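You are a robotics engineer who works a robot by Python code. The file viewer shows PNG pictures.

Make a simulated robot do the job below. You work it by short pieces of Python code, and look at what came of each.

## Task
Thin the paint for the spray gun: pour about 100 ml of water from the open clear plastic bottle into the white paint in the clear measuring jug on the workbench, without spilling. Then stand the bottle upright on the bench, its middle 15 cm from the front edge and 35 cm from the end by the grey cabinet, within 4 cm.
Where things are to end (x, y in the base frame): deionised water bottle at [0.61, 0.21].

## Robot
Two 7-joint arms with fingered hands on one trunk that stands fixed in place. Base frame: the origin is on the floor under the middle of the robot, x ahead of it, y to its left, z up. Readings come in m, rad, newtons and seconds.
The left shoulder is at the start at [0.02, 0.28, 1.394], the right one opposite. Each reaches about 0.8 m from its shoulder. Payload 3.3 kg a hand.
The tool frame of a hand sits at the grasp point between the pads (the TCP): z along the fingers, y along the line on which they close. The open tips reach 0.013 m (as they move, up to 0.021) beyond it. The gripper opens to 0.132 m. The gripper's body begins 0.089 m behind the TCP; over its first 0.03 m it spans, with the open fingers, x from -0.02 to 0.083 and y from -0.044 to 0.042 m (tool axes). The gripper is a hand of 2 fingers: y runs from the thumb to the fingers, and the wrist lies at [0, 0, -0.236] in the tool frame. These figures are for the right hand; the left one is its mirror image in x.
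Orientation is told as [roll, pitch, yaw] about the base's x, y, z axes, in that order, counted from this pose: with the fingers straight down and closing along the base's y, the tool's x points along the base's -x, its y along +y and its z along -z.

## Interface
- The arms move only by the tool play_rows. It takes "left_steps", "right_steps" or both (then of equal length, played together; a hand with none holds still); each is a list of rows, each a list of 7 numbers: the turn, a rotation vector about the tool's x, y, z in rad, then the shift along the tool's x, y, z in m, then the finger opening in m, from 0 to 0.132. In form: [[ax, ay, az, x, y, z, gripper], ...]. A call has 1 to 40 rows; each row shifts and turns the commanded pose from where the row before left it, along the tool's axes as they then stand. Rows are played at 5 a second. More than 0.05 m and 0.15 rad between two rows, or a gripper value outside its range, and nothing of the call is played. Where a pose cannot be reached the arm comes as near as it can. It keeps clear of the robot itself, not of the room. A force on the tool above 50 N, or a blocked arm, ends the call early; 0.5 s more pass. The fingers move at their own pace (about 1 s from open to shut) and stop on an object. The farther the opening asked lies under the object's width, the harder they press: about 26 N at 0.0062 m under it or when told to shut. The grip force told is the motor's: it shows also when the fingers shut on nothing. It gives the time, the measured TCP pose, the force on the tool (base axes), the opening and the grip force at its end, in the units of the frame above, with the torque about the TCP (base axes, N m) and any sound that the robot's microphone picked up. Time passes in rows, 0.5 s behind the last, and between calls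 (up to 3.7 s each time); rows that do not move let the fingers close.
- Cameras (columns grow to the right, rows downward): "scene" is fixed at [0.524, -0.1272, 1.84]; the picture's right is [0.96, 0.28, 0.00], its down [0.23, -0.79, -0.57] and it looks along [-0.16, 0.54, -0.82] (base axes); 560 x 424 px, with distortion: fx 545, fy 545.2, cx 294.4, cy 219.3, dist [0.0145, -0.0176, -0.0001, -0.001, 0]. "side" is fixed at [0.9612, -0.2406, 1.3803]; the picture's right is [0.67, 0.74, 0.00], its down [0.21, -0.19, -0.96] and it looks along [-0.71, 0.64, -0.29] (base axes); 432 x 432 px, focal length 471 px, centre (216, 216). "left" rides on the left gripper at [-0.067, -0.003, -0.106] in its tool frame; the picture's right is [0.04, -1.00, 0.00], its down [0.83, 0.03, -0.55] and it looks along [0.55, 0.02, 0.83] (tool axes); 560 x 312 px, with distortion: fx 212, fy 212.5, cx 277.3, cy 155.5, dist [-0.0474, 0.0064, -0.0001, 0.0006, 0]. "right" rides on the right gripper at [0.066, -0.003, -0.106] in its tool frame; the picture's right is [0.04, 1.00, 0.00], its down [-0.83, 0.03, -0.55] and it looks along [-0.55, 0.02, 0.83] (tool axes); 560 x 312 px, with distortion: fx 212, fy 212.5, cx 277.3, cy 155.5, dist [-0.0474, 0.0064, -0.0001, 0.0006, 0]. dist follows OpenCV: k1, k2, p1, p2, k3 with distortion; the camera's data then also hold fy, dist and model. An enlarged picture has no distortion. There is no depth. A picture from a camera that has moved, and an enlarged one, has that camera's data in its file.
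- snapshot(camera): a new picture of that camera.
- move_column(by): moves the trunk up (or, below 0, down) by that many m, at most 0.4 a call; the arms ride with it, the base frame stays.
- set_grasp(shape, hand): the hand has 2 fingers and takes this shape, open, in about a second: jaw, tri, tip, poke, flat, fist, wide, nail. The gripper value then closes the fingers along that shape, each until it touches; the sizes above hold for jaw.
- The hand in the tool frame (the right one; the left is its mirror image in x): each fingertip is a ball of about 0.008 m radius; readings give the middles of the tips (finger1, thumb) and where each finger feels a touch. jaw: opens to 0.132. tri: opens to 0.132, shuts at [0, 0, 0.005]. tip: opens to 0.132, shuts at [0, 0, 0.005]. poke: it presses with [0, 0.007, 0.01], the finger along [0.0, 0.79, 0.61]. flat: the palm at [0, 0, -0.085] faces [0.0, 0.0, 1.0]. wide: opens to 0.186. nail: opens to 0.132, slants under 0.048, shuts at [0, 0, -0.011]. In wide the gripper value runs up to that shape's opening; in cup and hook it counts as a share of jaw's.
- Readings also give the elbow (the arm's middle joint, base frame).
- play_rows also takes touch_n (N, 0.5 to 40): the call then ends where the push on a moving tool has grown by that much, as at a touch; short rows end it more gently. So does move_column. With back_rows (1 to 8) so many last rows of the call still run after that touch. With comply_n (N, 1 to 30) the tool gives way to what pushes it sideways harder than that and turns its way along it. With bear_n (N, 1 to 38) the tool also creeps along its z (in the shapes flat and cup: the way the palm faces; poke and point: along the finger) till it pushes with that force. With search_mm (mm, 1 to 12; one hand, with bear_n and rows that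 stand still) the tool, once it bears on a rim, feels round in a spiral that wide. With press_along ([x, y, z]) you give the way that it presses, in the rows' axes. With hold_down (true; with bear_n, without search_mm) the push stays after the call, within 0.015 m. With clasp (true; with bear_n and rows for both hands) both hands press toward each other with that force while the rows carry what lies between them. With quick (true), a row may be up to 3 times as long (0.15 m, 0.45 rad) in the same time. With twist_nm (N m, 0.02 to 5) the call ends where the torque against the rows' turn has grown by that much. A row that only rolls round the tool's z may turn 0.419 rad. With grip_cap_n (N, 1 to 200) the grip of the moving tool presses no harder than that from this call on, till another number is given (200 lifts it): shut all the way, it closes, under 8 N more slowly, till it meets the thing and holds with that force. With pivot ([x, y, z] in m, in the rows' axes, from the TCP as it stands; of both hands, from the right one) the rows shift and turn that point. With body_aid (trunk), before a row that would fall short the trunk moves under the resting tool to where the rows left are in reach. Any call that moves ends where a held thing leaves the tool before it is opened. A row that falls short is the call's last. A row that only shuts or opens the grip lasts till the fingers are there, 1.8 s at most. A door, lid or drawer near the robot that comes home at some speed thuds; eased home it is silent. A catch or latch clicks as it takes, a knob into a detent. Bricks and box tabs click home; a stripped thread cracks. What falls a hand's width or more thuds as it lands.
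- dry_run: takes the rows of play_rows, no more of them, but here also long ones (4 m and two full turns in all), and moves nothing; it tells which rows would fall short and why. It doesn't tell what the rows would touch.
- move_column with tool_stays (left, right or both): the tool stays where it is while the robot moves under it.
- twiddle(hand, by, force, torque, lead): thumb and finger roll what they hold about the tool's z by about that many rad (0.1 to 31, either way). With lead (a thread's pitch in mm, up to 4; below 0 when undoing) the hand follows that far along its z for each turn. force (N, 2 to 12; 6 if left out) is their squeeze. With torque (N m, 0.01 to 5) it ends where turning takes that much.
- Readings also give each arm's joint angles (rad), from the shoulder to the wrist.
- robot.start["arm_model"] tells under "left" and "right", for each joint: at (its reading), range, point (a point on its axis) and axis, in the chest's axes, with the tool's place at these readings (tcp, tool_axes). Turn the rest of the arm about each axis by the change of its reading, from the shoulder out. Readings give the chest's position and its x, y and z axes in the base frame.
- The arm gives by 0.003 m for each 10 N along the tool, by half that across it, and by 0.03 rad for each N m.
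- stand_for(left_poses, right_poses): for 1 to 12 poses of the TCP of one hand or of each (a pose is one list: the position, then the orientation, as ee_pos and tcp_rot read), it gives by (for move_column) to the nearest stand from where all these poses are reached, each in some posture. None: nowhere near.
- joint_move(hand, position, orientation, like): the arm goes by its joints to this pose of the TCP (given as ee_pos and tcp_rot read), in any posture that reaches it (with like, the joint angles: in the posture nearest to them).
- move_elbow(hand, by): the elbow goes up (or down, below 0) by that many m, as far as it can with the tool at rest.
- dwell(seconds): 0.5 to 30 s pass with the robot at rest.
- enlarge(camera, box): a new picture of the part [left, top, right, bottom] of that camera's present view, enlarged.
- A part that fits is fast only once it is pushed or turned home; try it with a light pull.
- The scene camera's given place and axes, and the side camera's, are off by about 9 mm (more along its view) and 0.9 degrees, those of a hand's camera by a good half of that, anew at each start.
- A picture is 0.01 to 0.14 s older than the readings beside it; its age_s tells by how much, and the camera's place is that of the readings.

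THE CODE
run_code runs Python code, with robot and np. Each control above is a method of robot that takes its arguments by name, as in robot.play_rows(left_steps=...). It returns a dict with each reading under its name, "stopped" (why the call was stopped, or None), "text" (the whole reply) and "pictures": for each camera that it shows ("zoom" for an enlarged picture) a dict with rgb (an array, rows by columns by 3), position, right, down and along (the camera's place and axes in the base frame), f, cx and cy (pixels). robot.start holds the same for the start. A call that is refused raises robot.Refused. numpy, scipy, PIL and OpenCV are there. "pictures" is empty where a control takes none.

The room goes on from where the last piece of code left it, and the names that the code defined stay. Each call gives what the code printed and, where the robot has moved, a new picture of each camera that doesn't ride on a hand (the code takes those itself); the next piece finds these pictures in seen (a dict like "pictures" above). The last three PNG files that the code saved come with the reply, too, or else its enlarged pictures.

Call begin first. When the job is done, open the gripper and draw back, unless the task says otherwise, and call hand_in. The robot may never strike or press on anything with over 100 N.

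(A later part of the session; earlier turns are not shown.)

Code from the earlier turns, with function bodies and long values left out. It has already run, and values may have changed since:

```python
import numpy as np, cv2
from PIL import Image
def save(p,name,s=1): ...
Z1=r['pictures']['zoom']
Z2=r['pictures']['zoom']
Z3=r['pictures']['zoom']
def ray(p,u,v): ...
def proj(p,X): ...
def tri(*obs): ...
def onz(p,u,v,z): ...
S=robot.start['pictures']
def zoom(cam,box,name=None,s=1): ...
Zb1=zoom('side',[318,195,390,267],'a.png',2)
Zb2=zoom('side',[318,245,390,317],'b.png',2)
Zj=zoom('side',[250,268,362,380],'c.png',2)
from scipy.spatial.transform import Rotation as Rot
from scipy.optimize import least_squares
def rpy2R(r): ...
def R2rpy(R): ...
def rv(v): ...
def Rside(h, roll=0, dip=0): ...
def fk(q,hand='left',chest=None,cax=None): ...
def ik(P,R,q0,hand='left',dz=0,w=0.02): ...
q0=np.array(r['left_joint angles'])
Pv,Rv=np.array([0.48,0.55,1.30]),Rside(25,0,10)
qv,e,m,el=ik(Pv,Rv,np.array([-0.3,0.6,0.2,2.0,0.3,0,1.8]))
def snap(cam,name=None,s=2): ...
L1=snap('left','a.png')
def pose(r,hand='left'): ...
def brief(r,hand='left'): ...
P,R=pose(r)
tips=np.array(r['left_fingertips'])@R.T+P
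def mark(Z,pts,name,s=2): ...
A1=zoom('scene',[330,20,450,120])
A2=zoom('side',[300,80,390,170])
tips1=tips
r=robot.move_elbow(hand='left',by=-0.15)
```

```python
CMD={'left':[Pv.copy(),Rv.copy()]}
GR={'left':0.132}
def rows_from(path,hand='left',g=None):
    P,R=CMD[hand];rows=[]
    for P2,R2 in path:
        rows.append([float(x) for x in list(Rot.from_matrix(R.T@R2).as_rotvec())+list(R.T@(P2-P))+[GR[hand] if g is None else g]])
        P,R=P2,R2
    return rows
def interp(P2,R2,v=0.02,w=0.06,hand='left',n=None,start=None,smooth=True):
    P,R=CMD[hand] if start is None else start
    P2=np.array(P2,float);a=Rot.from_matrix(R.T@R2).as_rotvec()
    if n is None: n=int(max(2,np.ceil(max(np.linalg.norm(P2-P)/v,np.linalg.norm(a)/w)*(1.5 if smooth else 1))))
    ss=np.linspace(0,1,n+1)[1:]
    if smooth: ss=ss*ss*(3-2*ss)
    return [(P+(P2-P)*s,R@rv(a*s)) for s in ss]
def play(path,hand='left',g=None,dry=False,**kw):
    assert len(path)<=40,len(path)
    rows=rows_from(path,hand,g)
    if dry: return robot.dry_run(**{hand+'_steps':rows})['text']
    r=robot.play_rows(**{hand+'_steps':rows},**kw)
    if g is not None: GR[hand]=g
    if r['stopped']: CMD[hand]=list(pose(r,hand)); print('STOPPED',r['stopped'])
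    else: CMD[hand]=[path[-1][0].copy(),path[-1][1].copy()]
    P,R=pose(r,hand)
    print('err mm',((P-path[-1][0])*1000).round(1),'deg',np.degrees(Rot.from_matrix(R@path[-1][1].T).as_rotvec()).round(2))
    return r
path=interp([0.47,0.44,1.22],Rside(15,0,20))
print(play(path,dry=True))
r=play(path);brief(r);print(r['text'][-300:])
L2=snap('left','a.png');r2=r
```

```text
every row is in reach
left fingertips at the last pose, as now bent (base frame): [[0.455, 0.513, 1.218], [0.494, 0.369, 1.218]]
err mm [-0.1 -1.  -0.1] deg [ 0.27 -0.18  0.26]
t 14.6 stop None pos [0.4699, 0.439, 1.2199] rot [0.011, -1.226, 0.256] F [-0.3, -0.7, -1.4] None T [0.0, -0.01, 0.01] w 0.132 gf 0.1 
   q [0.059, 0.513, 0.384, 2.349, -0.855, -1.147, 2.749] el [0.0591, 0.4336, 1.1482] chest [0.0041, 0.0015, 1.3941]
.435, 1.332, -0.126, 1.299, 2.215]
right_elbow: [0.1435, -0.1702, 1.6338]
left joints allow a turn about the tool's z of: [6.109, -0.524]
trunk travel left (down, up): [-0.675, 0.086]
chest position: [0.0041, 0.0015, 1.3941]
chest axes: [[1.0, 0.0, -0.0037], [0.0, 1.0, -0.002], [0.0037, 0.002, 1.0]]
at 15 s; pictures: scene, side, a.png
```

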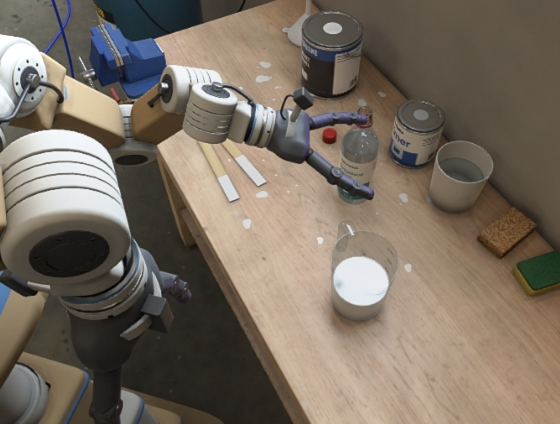

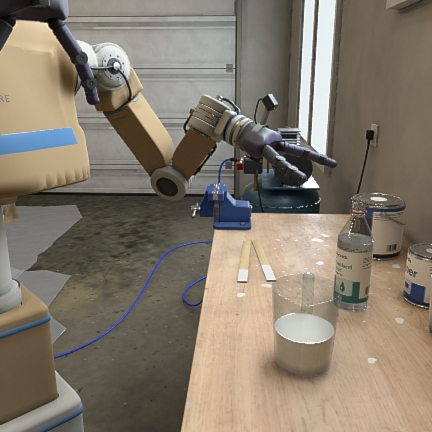

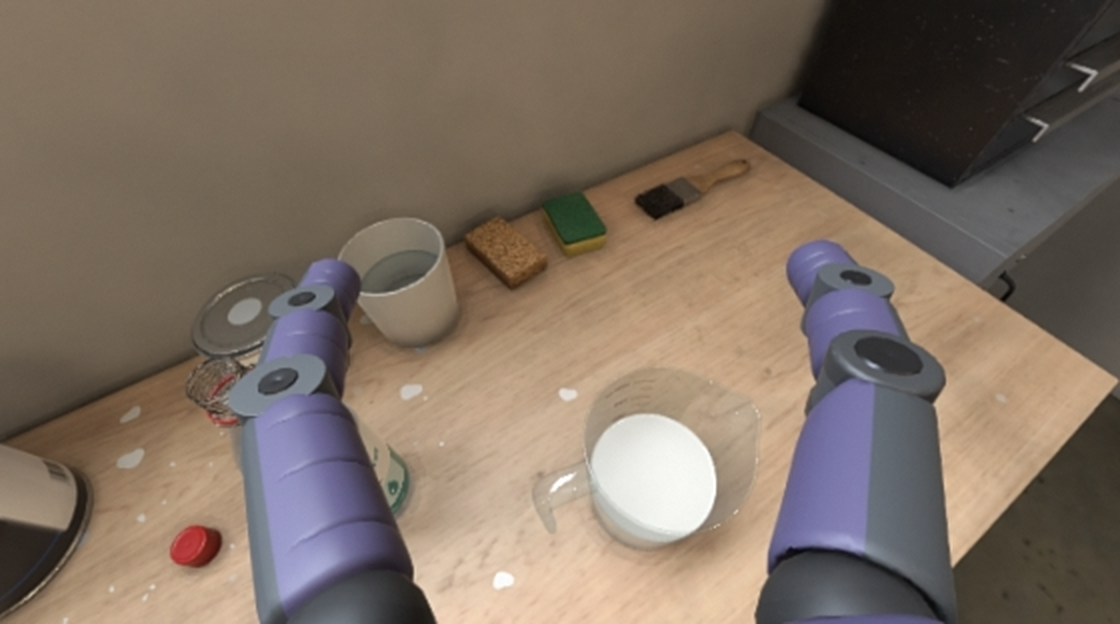

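```python
path=interp([0.35,0.53,1.14],Rside(40,0,5))
print(play(path,dry=True))
r=play(path);brief(r)
L3=snap('left','a.png');r3=r
P,R=pose(r);tips3=np.array(r['left_fingertips'])@R.T+P
def box_around(p,X,h):
    u,v=proj(p,X)[0];return [int(u-h),int(v-h),int(u+h),int(v+h)]
A3=zoom('scene',box_around(S['scene'],P,55));mark(A3,tips3,'b.png')
A4=zoom('side',box_around(S['side'],P,40));mark(A4,tips3,'c.png')
```

```text
every row is in reach
left fingertips at the last pose, as now bent (base frame): [[0.306, 0.59, 1.14], [0.402, 0.476, 1.139]]
err mm [-1.4 -1.   0. ] deg [-0.12  0.01  0.11]
t 17.6 stop None pos [0.3486, 0.529, 1.14] rot [-0.016, -1.482, 0.716] F [0.4, 0.0, 0.4] None T [0.0, 0.01, 0.0] w 0.132 gf 0.1 
   q [-0.361, -0.194, 0.461, 2.26, 0.216, -0.36, 1.51] el [-0.0561, 0.2369, 1.1164] chest [0.0037, 0.0014, 1.3936]
at 18 s; pictures: scene, side, a.png, b.png, c.png
```

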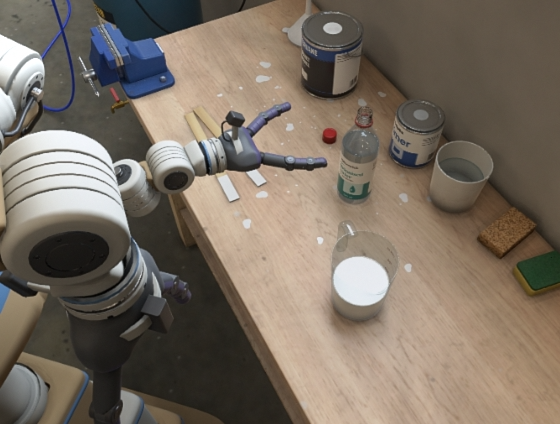

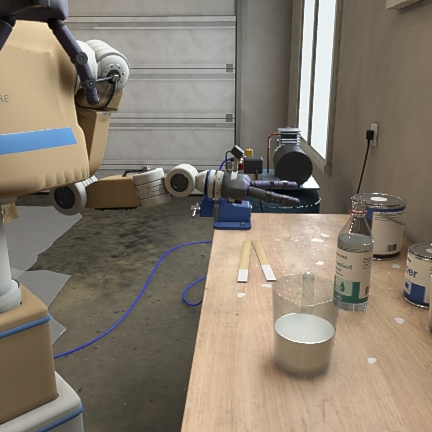

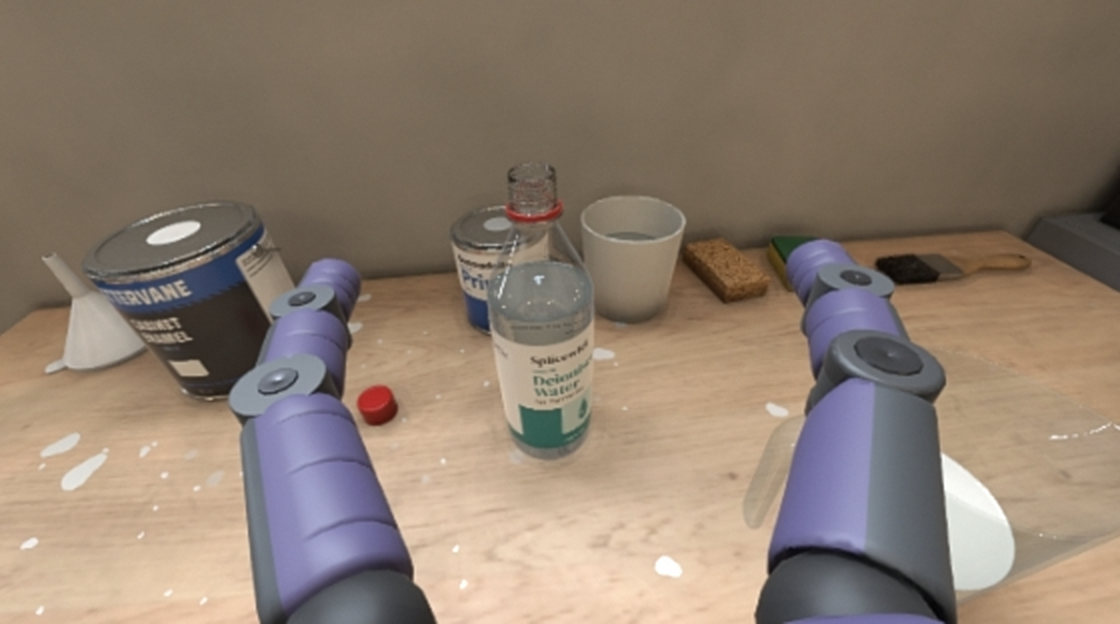

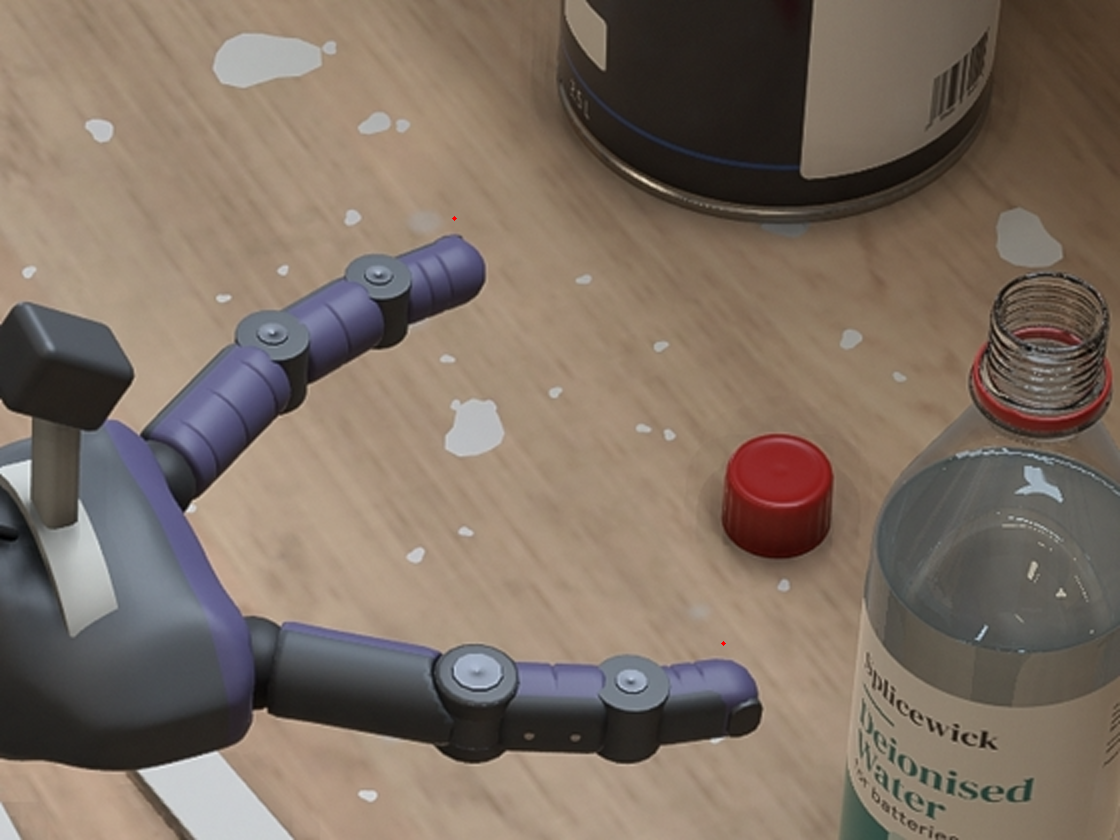

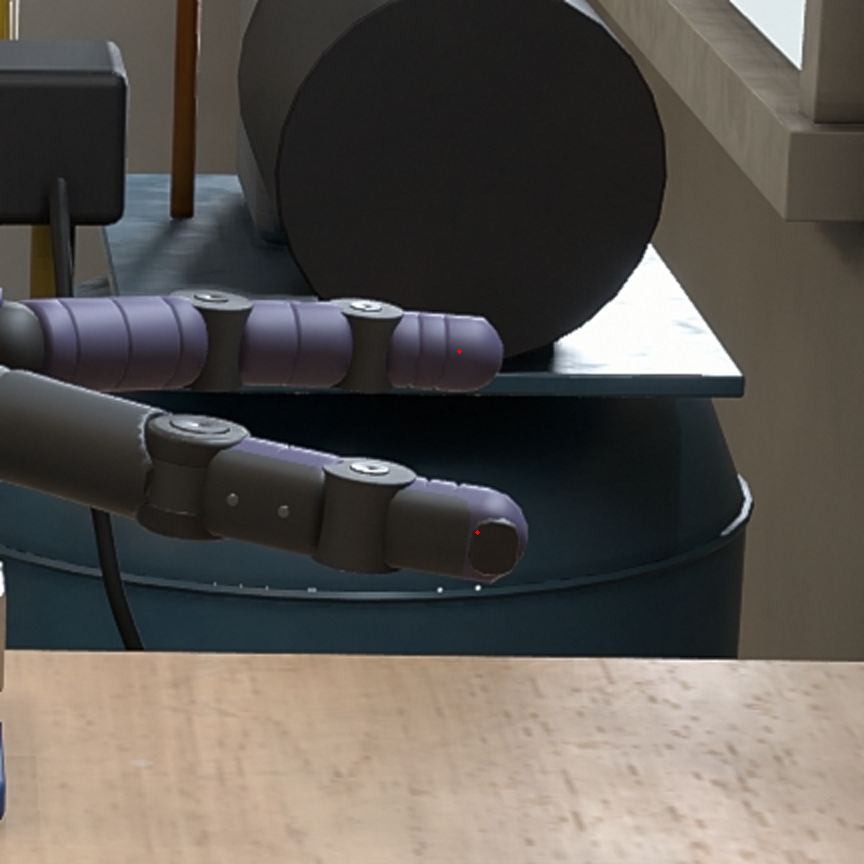

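```python
h2=lambda u,v:((u-.5)/2,(v-.5)/2)
SL=S['left'];SC=S['scene']
obs={
'sA':[('scene',Z2,449,219),('side',Z3,304,386),('left',L1,*h2(677,532)),('left',L2,*h2(568,394)),('left',L3,*h2(777,410))],
'sB':[('scene',Z1,411,353),('side',Z3,362,301),('left',L1,*h2(521,500)),('left',L2,*h2(411,391))],
'sC':[('scene',Z2,140,123),('left',L2,*h2(503,580)),('left',L3,*h2(668,567))],
'sD':[('scene',SC,*h2(524,389)),('side',Z3,76,226),('left',SL,*h2(380,139))],
'sE':[('scene',SC,*h2(494,446)),('side',Z3,24,246),('left',SL,*h2(462,141))],
'sF':[('scene',A3,*h2(474,428)),('side',Z3,192,177),('left',SL,*h2(178,151))],
'tin':[('scene',Z1,463,103),('side',Z3,420,145),('left',L1,*h2(394,406)),('left',L2,*h2(245,311))],
'btin':[('scene',SC,*h2(665,56)),('side',Z3,318,41),('left',L3,*h2(173,233))],
'cap':[('scene',Z1,188,158),('left',L2,*h2(191,543)),('left',L3,*h2(375,400))],
'mouth':[('scene',Z1,296,95),('side',Zb1,*h2(495,78)),('left',L3,*h2(532,172))],
}
known=[('scene',A1,*h2(482,141),tips1[0]),('scene',A1,*h2(703,681),tips1[1]),('side',A2,*h2(637,357),tips1[0]),('side',A2,*h2(547,422),tips1[1]),
('scene',A3,*h2(452,270),tips3[0]),('scene',A3,*h2(728,697),tips3[1]),('side',A4,*h2(463,352),tips3[0]),('side',A4,*h2(482,532),tips3[1])]
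tl=np.array(r3['left_fingertips']);
known+=[('left',L3,*h2(331,288),tips3[0]),('left',L3,*h2(820,272),tips3[1])]
cams=['scene','side','left']
def corr(p,c):
    B=np.stack([p['right'],p['down'],p['along']],1);q=dict(p)
    q['position']=np.array(p['position'])+B@c[:3];B2=B@rv(c[3:])
    q['right'],q['down'],q['along']=B2.T;return q
names=list(obs)
def res(x,show=False):
    C={c:x[6*i:6*i+6] for i,c in enumerate(cams)};X=x[18:-1].reshape(-1,3);out=[]
    for n,Xi in zip(names,X):
        for c,p,u,v in obs[n]:
            e=(proj(corr(p,C[c]),Xi)[0]-[u,v])/p['f']*np.linalg.norm(Xi-p['position'])
            if show: print(n,c,(e*1000).round(1))
            out+=list(e/(0.0015 if c=='left' else 0.001))
        if n[0]=='s': out.append((Xi[2]-x[-1])/0.0003)
    for c,p,u,v,Xi in known:
        e=(proj(corr(p,C[c]),Xi)[0]-[u,v])/p['f']*np.linalg.norm(Xi-p['position'])
        if show: print('tip',c,(e*1000).round(1))
        out+=list(e/0.0012)
    for c in cams:
        k=0.55 if c=='left' else 1
        out+=list(C[c][:3]/(np.array([.006,.006,.01])*k))+list(C[c][3:]/(0.012*k))
    return np.array(out)
x0=np.r_[np.zeros(18),np.concatenate([tri(*[o[1:] for o in obs[n]])[0] for n in names]),0.882]
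sol=least_squares(res,x0,loss='soft_l1');res(sol.x,True)
CAL={c:sol.x[6*i:6*i+6] for i,c in enumerate(cams)};print(CAL)
LM=dict(zip(names,sol.x[18:-1].reshape(-1,3)));print(LM,sol.x[-1]);zb=sol.x[-1]
```

```text
sA scene [ 0.3 -0.2]
sA side [-0.3  0.3]
sA left [0.6 0.7]
sA left [ 0.2 -0.7]
sA left [-1.3 -0. ]
sB scene [ 0.4 -0.5]
sB side [-0.  -0.2]
sB left [0.1 1.2]
sB left [ 0.7 -0.3]
sC scene [0.  0.2]
sC left [ 0.6 -0.4]
sC left [-1.4  0.3]
sD scene [-1.1  0.2]
sD side [ 1.7 -0.4]
sD left [ 0.6 -0.4]
sE scene [0.  0.1]
sE side [-0.3 -0.7]
sE left [-0.3 -0.8]
sF scene [-0.3 -0.8]
sF side [0.  0.7]
sF left [ 0.4 -0.6]
tin scene [-4.3 -0.3]
tin side [ 8.5 -0.2]
tin left [2.8 2.6]
tin left [-0.2 -0.4]
btin scene [ 0.7 -0.1]
btin side [-0.5  0.2]
btin left [-0.3  0. ]
cap scene [0.6 0.5]
cap left [0.1 1.4]
cap left [-0.6 -1.4]
mouth scene [0.6 0.2]
mouth side [-0.4 -0.1]
mouth left [-0.8 -0.1]
tip scene [0.7 0.7]
tip scene [-0.4 -0.7]
tip side [-0.2  0.1]
tip side [0.5 0.5]
tip scene [0.2 1.1]
tip scene [-1.7 -0.1]
tip side [-0.8 -0.2]
tip side [-0.5  0.1]
tip left [0.2 0.3]
tip left [-0.8 -0. ]
{'scene': array([-0.0019,  0.0023, -0.0008,  0.0151,  0.0025, -0.001 ]), 'side': array([-0.0028, -0.0005,  0.0017, -0.0002,  0.0027,  0.0005]), 'left': array([-0.0041,  0.0027,  0.0027, -0.0044,  0.0005, -0.    ])}
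{'sA': array([0.5936, 0.4758, 0.8776]), 'sB': array([0.5551, 0.652 , 0.8775]), 'sC': array([0.4041, 0.4901, 0.8776]), 'sD': array([0.2472, 0.5723, 0.8776]), 'sE': array([0.2412, 0.4898, 0.8775]), 'sF': array([0.2491, 0.7922, 0.8776]), 'tin': array([0.5452, 0.7813, 1.008 ]), 'btin': array([0.3008, 0.9857, 1.0371]), 'cap': array([0.3524, 0.7794, 0.898 ]), 'mouth': array([0.4448, 0.635 , 1.1219])} 0.8775642895235489
at 18 s; pictures: none, as the robot has not moved
```

```python
obs['tin']=[o for o in obs['tin'] if o[0]!='side']
sol=least_squares(res,sol.x,loss='soft_l1')
CAL={c:sol.x[6*i:6*i+6] for i,c in enumerate(cams)}
LM=dict(zip(names,sol.x[18:-1].reshape(-1,3)));zb=sol.x[-1];print(LM['mouth'],zb)
C=lambda p,c:corr(p,CAL[c])
B0=LM['mouth'][:2]
def rz(p,u,v,ax):
    o,d=ray(p,u,v);t=(ax-o[:2])@d[:2]/(d[:2]@d[:2]);X=o+t*d
    return round(float(np.cross(d[:2]/np.linalg.norm(d[:2]),X[:2]-ax)),4),round(float(X[2]-zb),4)
p=C(Zb1,'side')
print([rz(p,*h2(*q),B0) for q in [(405,75),(400,130),(392,225),(388,255),(340,325),(290,400),(250,465),(237,510),(232,570),(226,610)]])
print([rz(p,*h2(*q),B0) for q in [(578,85),(572,150),(562,245),(562,270),(600,350),(640,440),(664,495),(670,540),(667,600),(660,700),(648,860)]])
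p=C(Zb2,'side');print([rz(p,*h2(*q),B0) for q in [(225,10),(200,340),(182,600),(182,670),(662,40),(636,340),(608,620),(598,700)]])
def fitcircle(sets,x0,fix=None):
    def f(x):
        c=x[:2] if fix is None else fix
        return np.array([np.linalg.norm(onz(p,u,v,x[2])[:2]-c)-x[3] for p,pts in sets for u,v in pts])
    s=least_squares(f,x0);return s.x,np.abs(s.fun).max()
H=lambda l:[h2(*q) for q in l]
print('water',fitcircle([(C(Zb1,'side'),H([(245,510),(300,555),(460,589),(600,587),(664,545),(590,488),(430,460),(310,468)]))],[*B0,1.04,.035],B0))
paint_side=H([(190,450),(215,505),(300,553),(470,581),(590,556),(651,485),(600,410),(480,360),(370,348),(260,370)])
paint_sc=[(187,255),(210,205),(280,180),(345,205),(381,270),(360,328),(290,352),(215,320)]
print('paint',fitcircle([(C(Zj,'side'),paint_side),(C(Z2,'scene'),paint_sc)],[.51,.38,.95,.05]))
print('paint',fitcircle([(C(Zj,'side'),paint_side),(C(Z2,'scene'),paint_sc),(C(L2,'left'),H([(591,465),(645,413),(716,483),(665,539)]))],[.51,.38,.95,.05]))
rim_side=H([(169,140),(200,92),(290,55),(400,43),(560,72),(660,118),(709,185),(660,237),(215,200)])
rim_sc=[(178,190),(195,132),(240,98),(290,88),(360,107),(405,150),(418,205),(195,235)]
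print('rim',fitcircle([(C(Zj,'side'),rim_side),(C(Z2,'scene'),rim_sc)],[.51,.38,1.02,.055]))
print('spout',tri((C(Zj,'side'),*h2(430,294)),(C(Z2,'scene'),345,314),(C(L2,'left'),*h2(758,410))))
print('handle',tri((C(Zj,'side'),*h2(453,45)),(C(Z2,'scene'),225,62),(C(L2,'left'),*h2(540,485))))
```

```text
[0.4448 0.6348 1.122 ] 0.8780873450006885
[(0.0151, 0.2432), (0.0151, 0.2331), (0.0151, 0.2154), (0.0153, 0.2098), (0.0226, 0.196), (0.0302, 0.1811), (0.0364, 0.1682), (0.038, 0.1594), (0.0381, 0.1477), (0.0386, 0.1399)]
[(-0.0143, 0.2437), (-0.0143, 0.2318), (-0.0142, 0.2143), (-0.0146, 0.2097), (-0.0223, 0.1955), (-0.0305, 0.1796), (-0.0355, 0.1698), (-0.0373, 0.1615), (-0.0378, 0.1502), (-0.0383, 0.1311), (-0.0391, 0.1)]
[(0.0388, 0.1398), (0.0386, 0.0741), (0.0382, 0.0206), (0.0372, 0.006), (-0.0376, 0.1425), (-0.0384, 0.0841), (-0.0385, 0.0278), (-0.0382, 0.0113)]
water (array([0.4448, 9.7176, 1.0384, 0.0363]), np.float64(0.0008343443843037077))
paint (array([0.5082, 0.3795, 0.9475, 0.0521]), np.float64(0.0016419296391038674))
paint (array([0.5081, 0.3802, 0.9471, 0.0521]), np.float64(0.0018093413759524696))
rim (array([0.507 , 0.3806, 1.0245, 0.0592]), np.float64(0.0016100551248149353))
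spout (array([0.5457, 0.3212, 1.0231]), [0.0046, 0.0039, 0.0008])
handle (array([0.4567, 0.4582, 1.0109]), [0.002, 0.0042, 0.006])
at 18 s; pictures: none, as the robot has not moved
```

```python
prof_z=np.array([0.003,0.155,0.162,0.170,0.180,0.196,0.210,0.244]);prof_r=np.array([0.0368,0.0368,0.0362,0.0343,0.029,0.021,0.0132,0.0125])
zz=np.linspace(0.003,0.244,800);rr_=np.interp(zz,prof_z,prof_r);dz_=zz[1]-zz[0]
def vol(tilt,head=0):
    t=np.radians(tilt);lev=0.244*np.cos(t)-prof_r[-1]*np.sin(t)+head
    a=np.clip((lev-zz*np.cos(t))/np.sin(t)/rr_,-1,1)
    return float(np.sum(rr_**2*(np.pi-np.arccos(a)+a*np.sqrt(1-a*a)))*dz_*1e6)
V0=float(np.sum(np.pi*rr_[zz<0.1603]**2)*dz_*1e6);print('V0',V0)
print([(t,round(vol(t)),round(vol(t,0.003))) for t in range(56,90,2)])
r=robot.move_column(by=-0.1,tool_stays='left');brief(r);brief(r,'right')
CMD['left']=list(pose(r))
hG=30;dG=np.array([np.cos(np.radians(hG)),np.sin(np.radians(hG)),0]);HG=0.104
Pg=np.r_[B0,zb+HG]+0.008*dG
path=interp(Pg-0.095*dG,Rside(hG))
print(play(path,dry=True))
```

```text
V0 669.5865548477917
[(56, 792, 795), (58, 790, 794), (60, 786, 793), (62, 781, 789), (64, 774, 784), (66, 765, 777), (68, 753, 767), (70, 739, 755), (72, 720, 740), (74, 697, 720), (76, 665, 693), (78, 623, 656), (80, 566, 605), (82, 500, 542), (84, 430, 474), (86, 359, 403), (88, 288, 331)]
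t 19.4 stop None pos [0.3485, 0.5298, 1.1418] rot [-0.018, -1.482, 0.719] F [0.4, 0.5, -0.1] None T [0.01, 0.02, 0.01] w 0.132 gf 0.0 
   q [-0.255, -0.161, 0.468, 2.491, 0.271, -0.681, 1.395] el [-0.0282, 0.2453, 1.0332] chest [0.0036, 0.0024, 1.3183]
t 19.4 stop None pos [0.3455, 0.01, 1.2782] rot [-0.004, -0.001, 0.0] F [0.5, 0.4, -0.5] None T [-0.04, 0.0, 0.03] w 0.132 gf 0.0 
   q [2.745, -0.323, -2.435, 1.33, -0.124, 1.302, 2.217] el [0.1463, -0.1692, 1.5609] chest [0.0036, 0.0024, 1.3183]
every row is in reach
left fingertips at the last pose, as now bent (base frame): [[0.338, 0.658, 0.98], [0.412, 0.529, 0.98]]
at 19 s; pictures: scene, side
```

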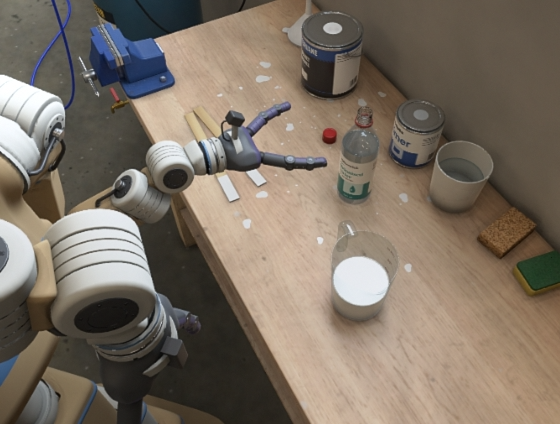

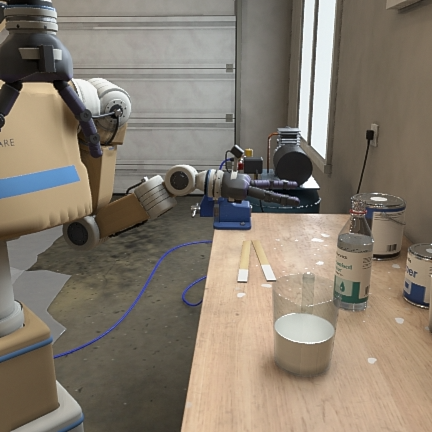

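```python
r=play(path);brief(r)
r=robot.dwell(seconds=10);brief(r);F0=np.array(r['left_mean force'])
L4=snap('left')
def circ(c,rad,n=48,R=np.eye(3)):
    a=np.linspace(0,2*np.pi,n,endpoint=False);return np.array(c)+np.stack([rad*np.cos(a),rad*np.sin(a),0*a],1)@R.T
mark(C(L4,'left'),np.r_[circ([*B0,zb+0.002],.037),circ([*B0,zb+0.14],.0385),circ([*B0,zb+0.1603],.0365)],'a.png')
```

```text
err mm [ 0.7 -0.6 -2.5] deg [ 0.09  0.04 -0.21]
t 22.4 stop None pos [0.3702, 0.5907, 0.9796] rot [1.672, -1.569, -1.152] F [-1.3, -0.4, -0.2] None T [0.01, 0.03, -0.02] w 0.132 gf 0.0 
   q [-0.365, 0.126, 0.545, 1.696, 0.038, 0.127, 1.864] el [-0.0594, 0.3331, 1.0423] chest [0.0039, 0.0034, 1.3188]
t 32.4 stop None pos [0.3704, 0.591, 0.9797] rot [1.313, -1.568, -0.79] F [0.0, 0.8, 0.0] [-0.03, 0.03, -0.02] T [0.02, 0.01, 0.0] w 0.132 gf 0.0 
   q [-0.363, 0.127, 0.545, 1.696, 0.038, 0.126, 1.864] el [-0.0603, 0.3335, 1.0399] chest [0.0039, 0.0033, 1.3188]
at 32 s; pictures: scene, side, a.png
```

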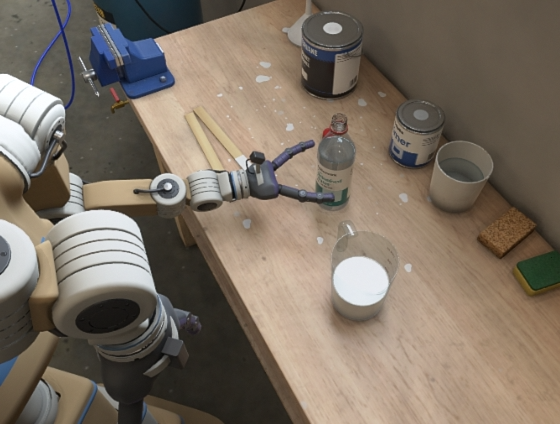

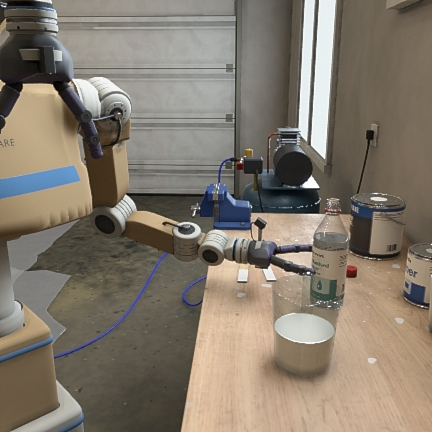

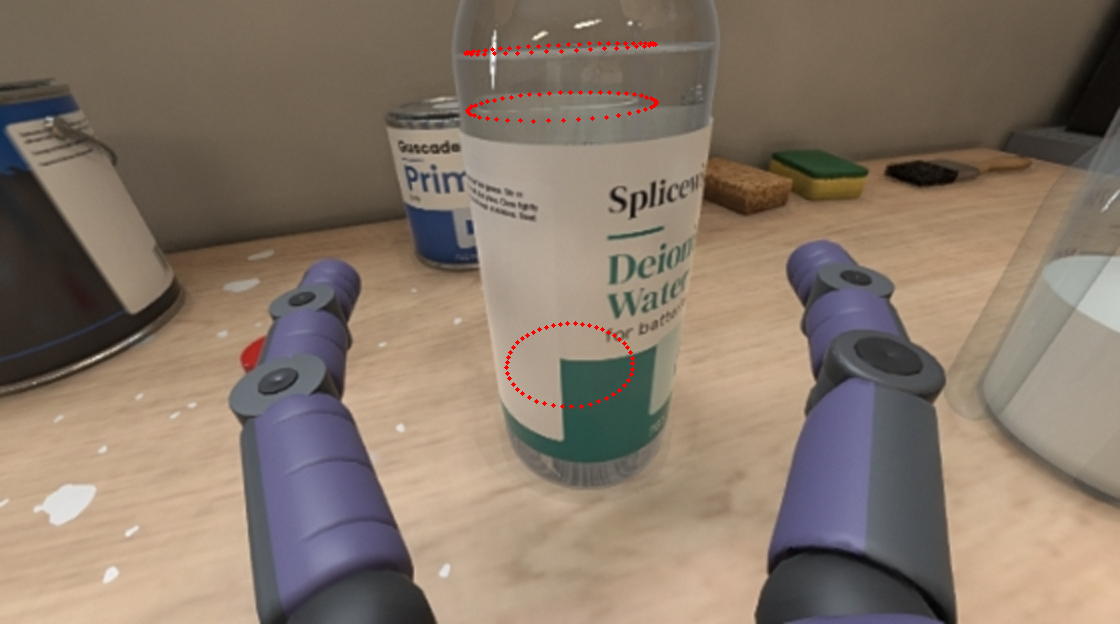

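```python
print(r['text'])
Zc1=zoom('scene',[280,100,400,220],'a.png',2)
Zc2=zoom('side',[272,192,392,312],'b.png',2)
r=robot.dwell(seconds=3)
Zc3=zoom('side',[272,192,392,312])
d=np.abs(cv2.GaussianBlur(Zc3['rgb'].astype(float),(0,0),2)-cv2.GaussianBlur(Zc2['rgb'].astype(float),(0,0),2));print(d.max(),d.mean())
Zj2=zoom('side',[250,268,362,380],'c.png',2)
```

```text
clock: 32.4
left_ee_pos: [0.3704, 0.591, 0.9797]
left_tcp_rot: [1.313, -1.568, -0.79]
left_force: [0.0, 0.8, 0.0]
left_mean force: [-0.03, 0.03, -0.02]
left_ft_torque: [0.02, 0.01, 0.0]
left_gripper_width: 0.132
left_grasp_force: 0.0
left_shape: jaw
left_fingertips: [[-0.0004, 0.0734, 0.0045], [-0.0002, -0.0743, 0.0048]]
left_joint angles: [-0.363, 0.127, 0.545, 1.696, 0.038, 0.126, 1.864]
left_elbow: [-0.0603, 0.3335, 1.0399]
right_ee_pos: [0.3456, 0.0107, 1.277]
right_tcp_rot: [-0.004, 0.001, 0.0]
right_force: [0.0, 0.4, -0.2]
right_mean force: [0.04, -0.05, -0.01]
right_ft_torque: [0.0, 0.0, -0.02]
right_gripper_width: 0.132
right_grasp_force: 0.1
right_shape: jaw
right_fingertips: [[-0.0005, 0.073, 0.0049], [0.0, -0.0743, 0.005]]
right_joint angles: [2.744, -0.323, -2.435, 1.333, -0.124, 1.297, 2.215]
right_elbow: [0.1442, -0.1697, 1.5572]
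trunk travel left (down, up): [-0.6, 0.161]
chest position: [0.0039, 0.0033, 1.3188]
chest axes: [[1.0, 0.0, -0.0067], [0.0, 1.0, -0.0019], [0.0067, 0.0019, 1.0]]
3.6344332493812033 0.2053844841623979
at 35 s; pictures: scene, side, a.png, b.png, c.png
```

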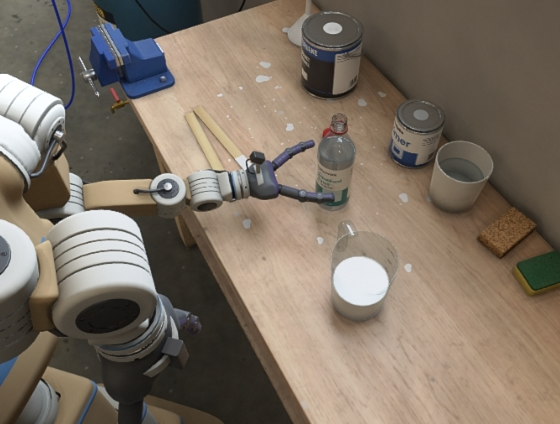

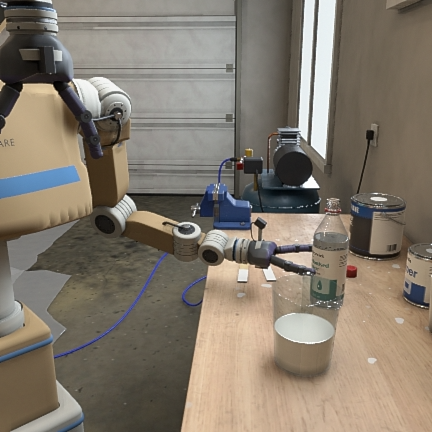

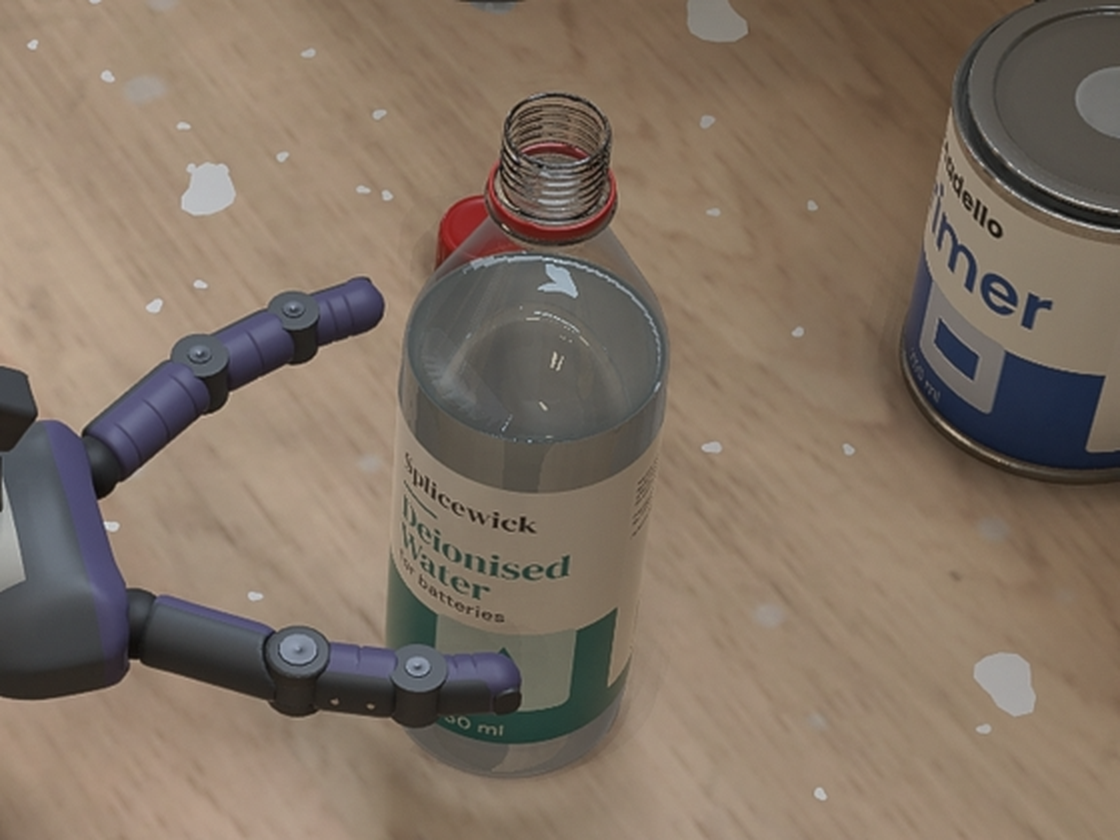

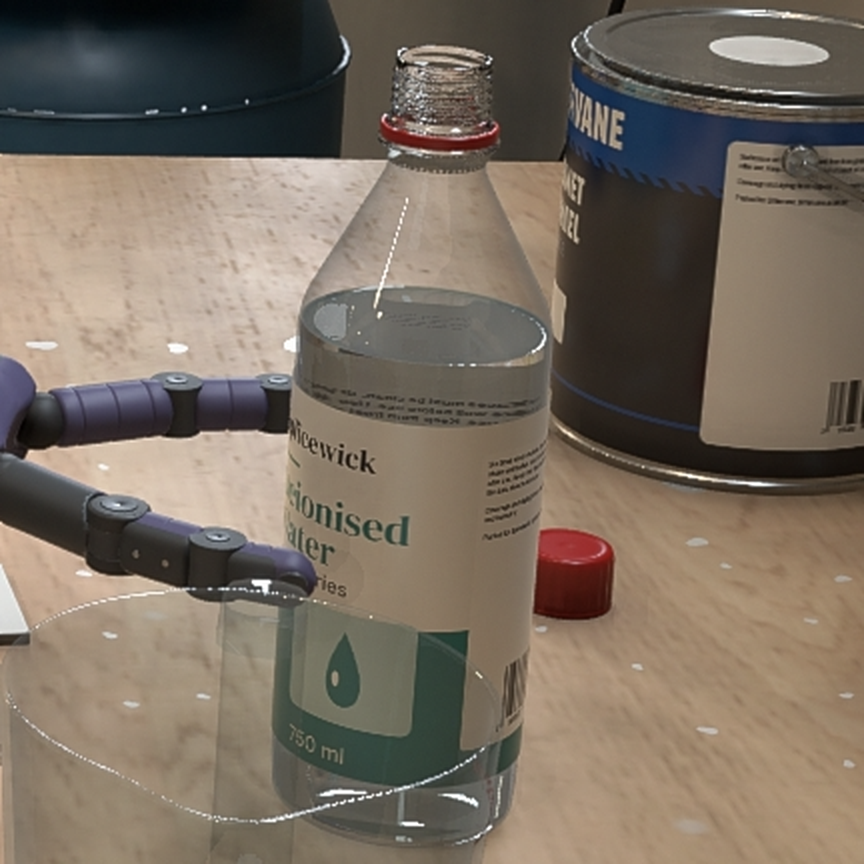

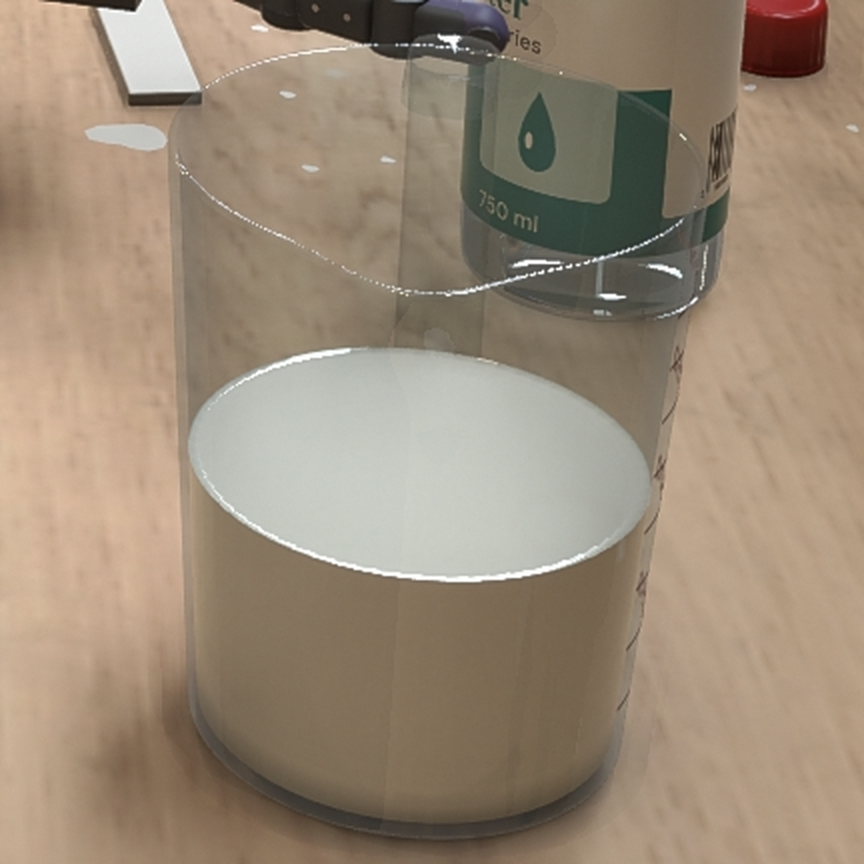

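```python
M,e=tri((C(Zc1,'scene'),*h2(556,131)),(C(Zc2,'side'),*h2(445,58)));print(M,e, 'moved',M-LM['mouth'])
B1=M[:2]
p=C(L4,'left');print([rz(p,*h2(*q),B1) for q in [(456,60),(462,140),(503,405),(718,45),(712,118),(672,400)]])
Pg=np.r_[B1,zb+HG]+0.008*dG
# command bias left by the column move
off=pose(r)[0]-CMD['left'][0];print('off',off)
CMD['left'][0]=CMD['left'][0]+np.array([0.0005,-0.0003,-0.0023])
path=interp(Pg,Rside(hG),v=0.008)
print(Pg,len(path))
r=play(path,touch_n=3);brief(r)
L5=snap('left')
mark(C(L5,'left'),np.r_[circ([*B1,zb+0.002],.037),circ([*B1,zb+0.14],.0385),circ([*B1,zb+0.1603],.0365)],'a.png')
Zc1=zoom('scene',[280,100,400,220],'b.png',2)
```

```text
[0.402  0.6039 1.122 ] [0.0005, 0.0005] moved [-0.0429 -0.0308  0.    ]
[(0.0349, 0.1602), (0.0364, 0.1394), (0.0364, 0.0287), (-0.0372, 0.1612), (-0.0382, 0.1434), (-0.039, 0.0336)]
off [ 0.0009 -0.0003 -0.0024]
[0.4089 0.6079 0.9821] 8
err mm [ 1.  -0.4  1.1] deg [ 0.21  0.18 -0.15]
t 37.7 stop None pos [0.4099, 0.6075, 0.9832] rot [1.39, -1.566, -0.869] F [0.1, -0.4, -0.2] None T [0.02, -0.02, 0.01] w 0.132 gf 0.1 
   q [-0.234, 0.188, 0.529, 1.581, 0.03, 0.099, 1.85] el [-0.0228, 0.3492, 1.0379] chest [0.0042, 0.0035, 1.3188]
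at 38 s; pictures: scene, side, a.png, b.png
```

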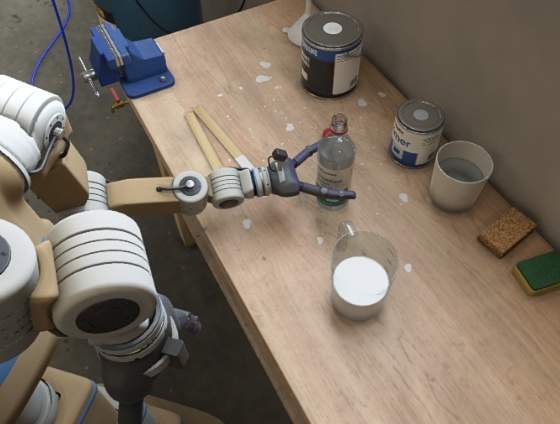

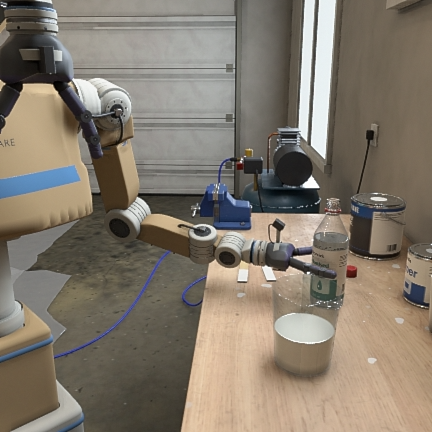

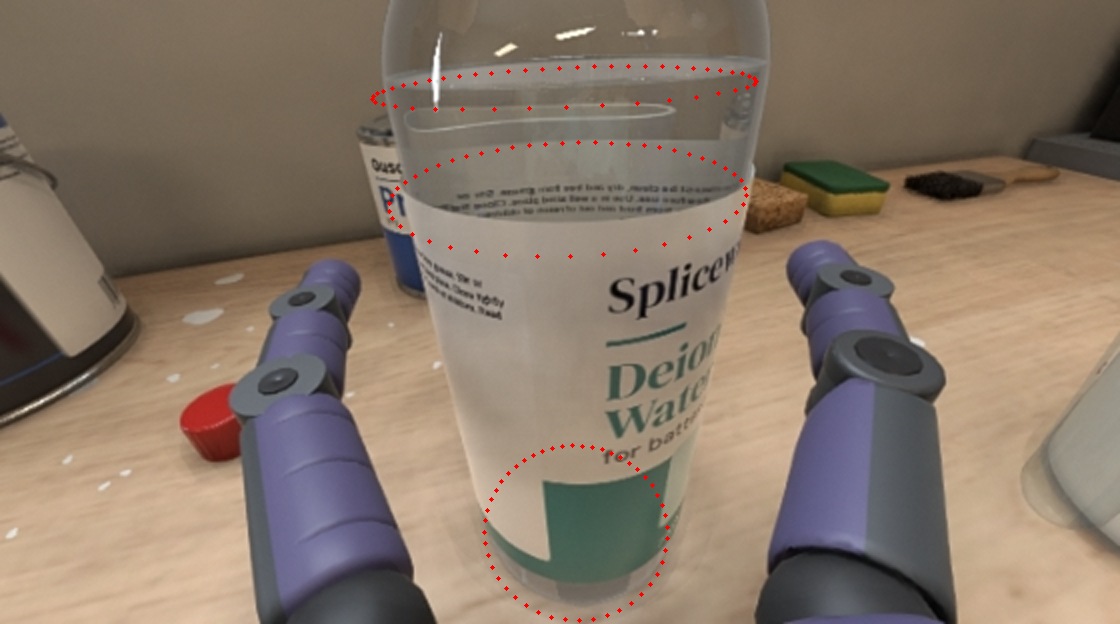

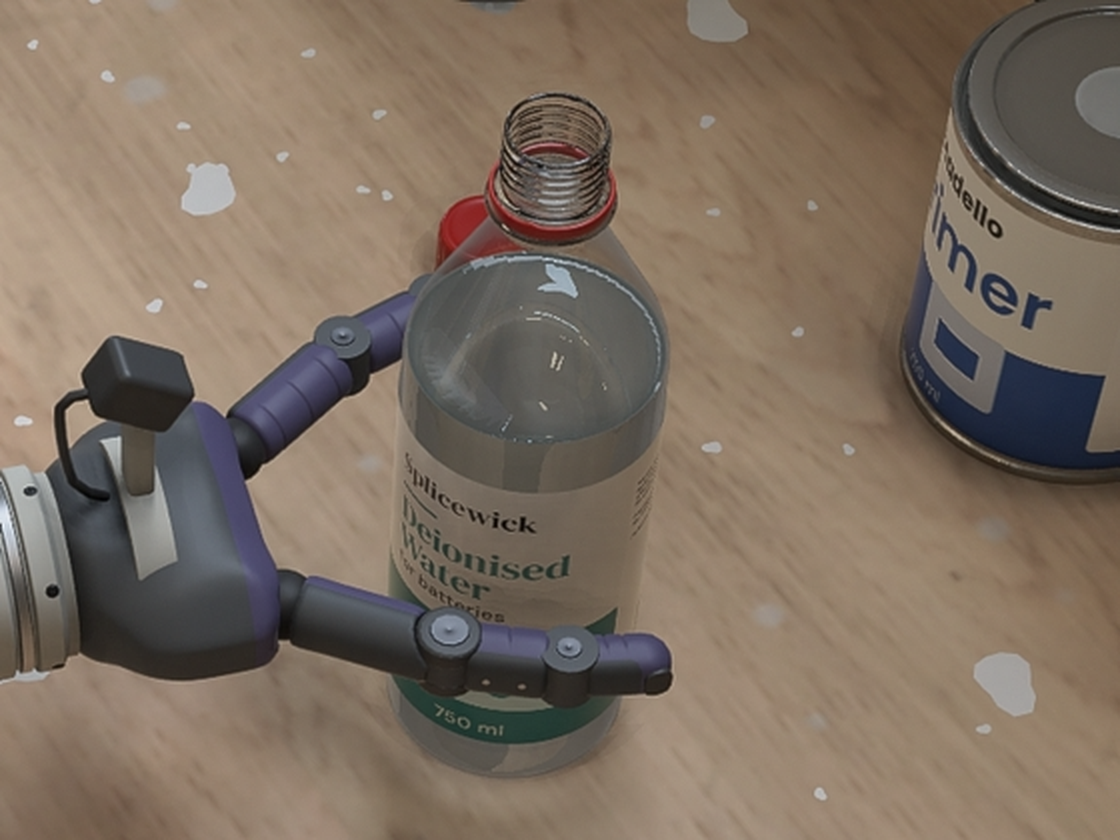

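```python
P,R=CMD['left']
r=play(interp(P+0.003*dG-0.0005*R[:,1],R,n=3),g=0.11)
for g in (0.09,):
    r=play([tuple(CMD['left'])]*2,g=g);brief(r)
L6=snap('left','a.png')
rows=[[0,0,0,0,0,0,g] for g in (0.085,0.081,0.077,0.073,0.069,0.065,0.065,0.065)]
r=robot.play_rows(left_steps=rows);GR['left']=0.065
print(r['text'])
L7=snap('left','b.png')
Zc1=zoom('scene',[280,100,400,220],'c.png',2)
```

```text
err mm [ 1.   0.  -0.3] deg [ 0.13  0.1  -0.26]
err mm [ 0.9  0.1 -0.4] deg [ 0.12  0.11 -0.09]
t 41.2 stop None pos [0.4126, 0.6091, 0.9817] rot [1.336, -1.568, -0.814] F [0.5, -0.5, 0.3] [0.01, 0.14, -0.36] T [0.0, 0.01, 0.04] w 0.0874 gf 0.0 
   q [-0.225, 0.192, 0.527, 1.574, 0.03, 0.098, 1.848] el [-0.0201, 0.3474, 1.0382] chest [0.0042, 0.0034, 1.3188]
clock: 43.2
left_ee_pos: [0.4128, 0.6089, 0.9817]
left_tcp_rot: [1.335, -1.567, -0.814]
left_force: [-0.6, -0.4, -0.4]
left_mean force: [0.4, 0.01, 0.03]
left_ft_torque: [0.01, 0.0, -0.01]
left_gripper_width: 0.0658
left_grasp_force: 0.1
left_shape: jaw
left_fingertips: [[-0.0006, 0.0403, 0.005], [-0.0007, -0.0417, 0.0042]]
left_touch: [-, [0.0001, -0.0338, 0.0039]]
left_joint angles: [-0.225, 0.192, 0.527, 1.573, 0.03, 0.098, 1.848]
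left_elbow: [-0.0186, 0.3497, 1.0384]
right_ee_pos: [0.3456, 0.0107, 1.2771]
right_tcp_rot: [-0.004, 0.001, 0.0]
right_force: [0.7, 0.7, -0.2]
right_mean force: [-0.06, -0.14, -0.03]
right_ft_torque: [-0.06, -0.02, -0.01]
right_gripper_width: 0.132
right_grasp_force: 0.0
right_shape: jaw
right_fingertips: [[-0.0005, 0.073, 0.0049], [0.0, -0.0743, 0.005]]
right_joint angles: [2.745, -0.323, -2.435, 1.335, -0.124, 1.297, 2.215]
right_elbow: [0.1468, -0.1737, 1.5606]
left joints allow a turn about the tool's z of: [5.585, -2.094]
trunk travel left (down, up): [-0.6, 0.161]
chest position: [0.0043, 0.0033, 1.3188]
chest axes: [[1.0, 0.0, -0.0071], [0.0, 1.0, -0.0019], [0.0071, 0.0019, 1.0]]
at 43 s; pictures: scene, side, a.png, b.png, c.png
```

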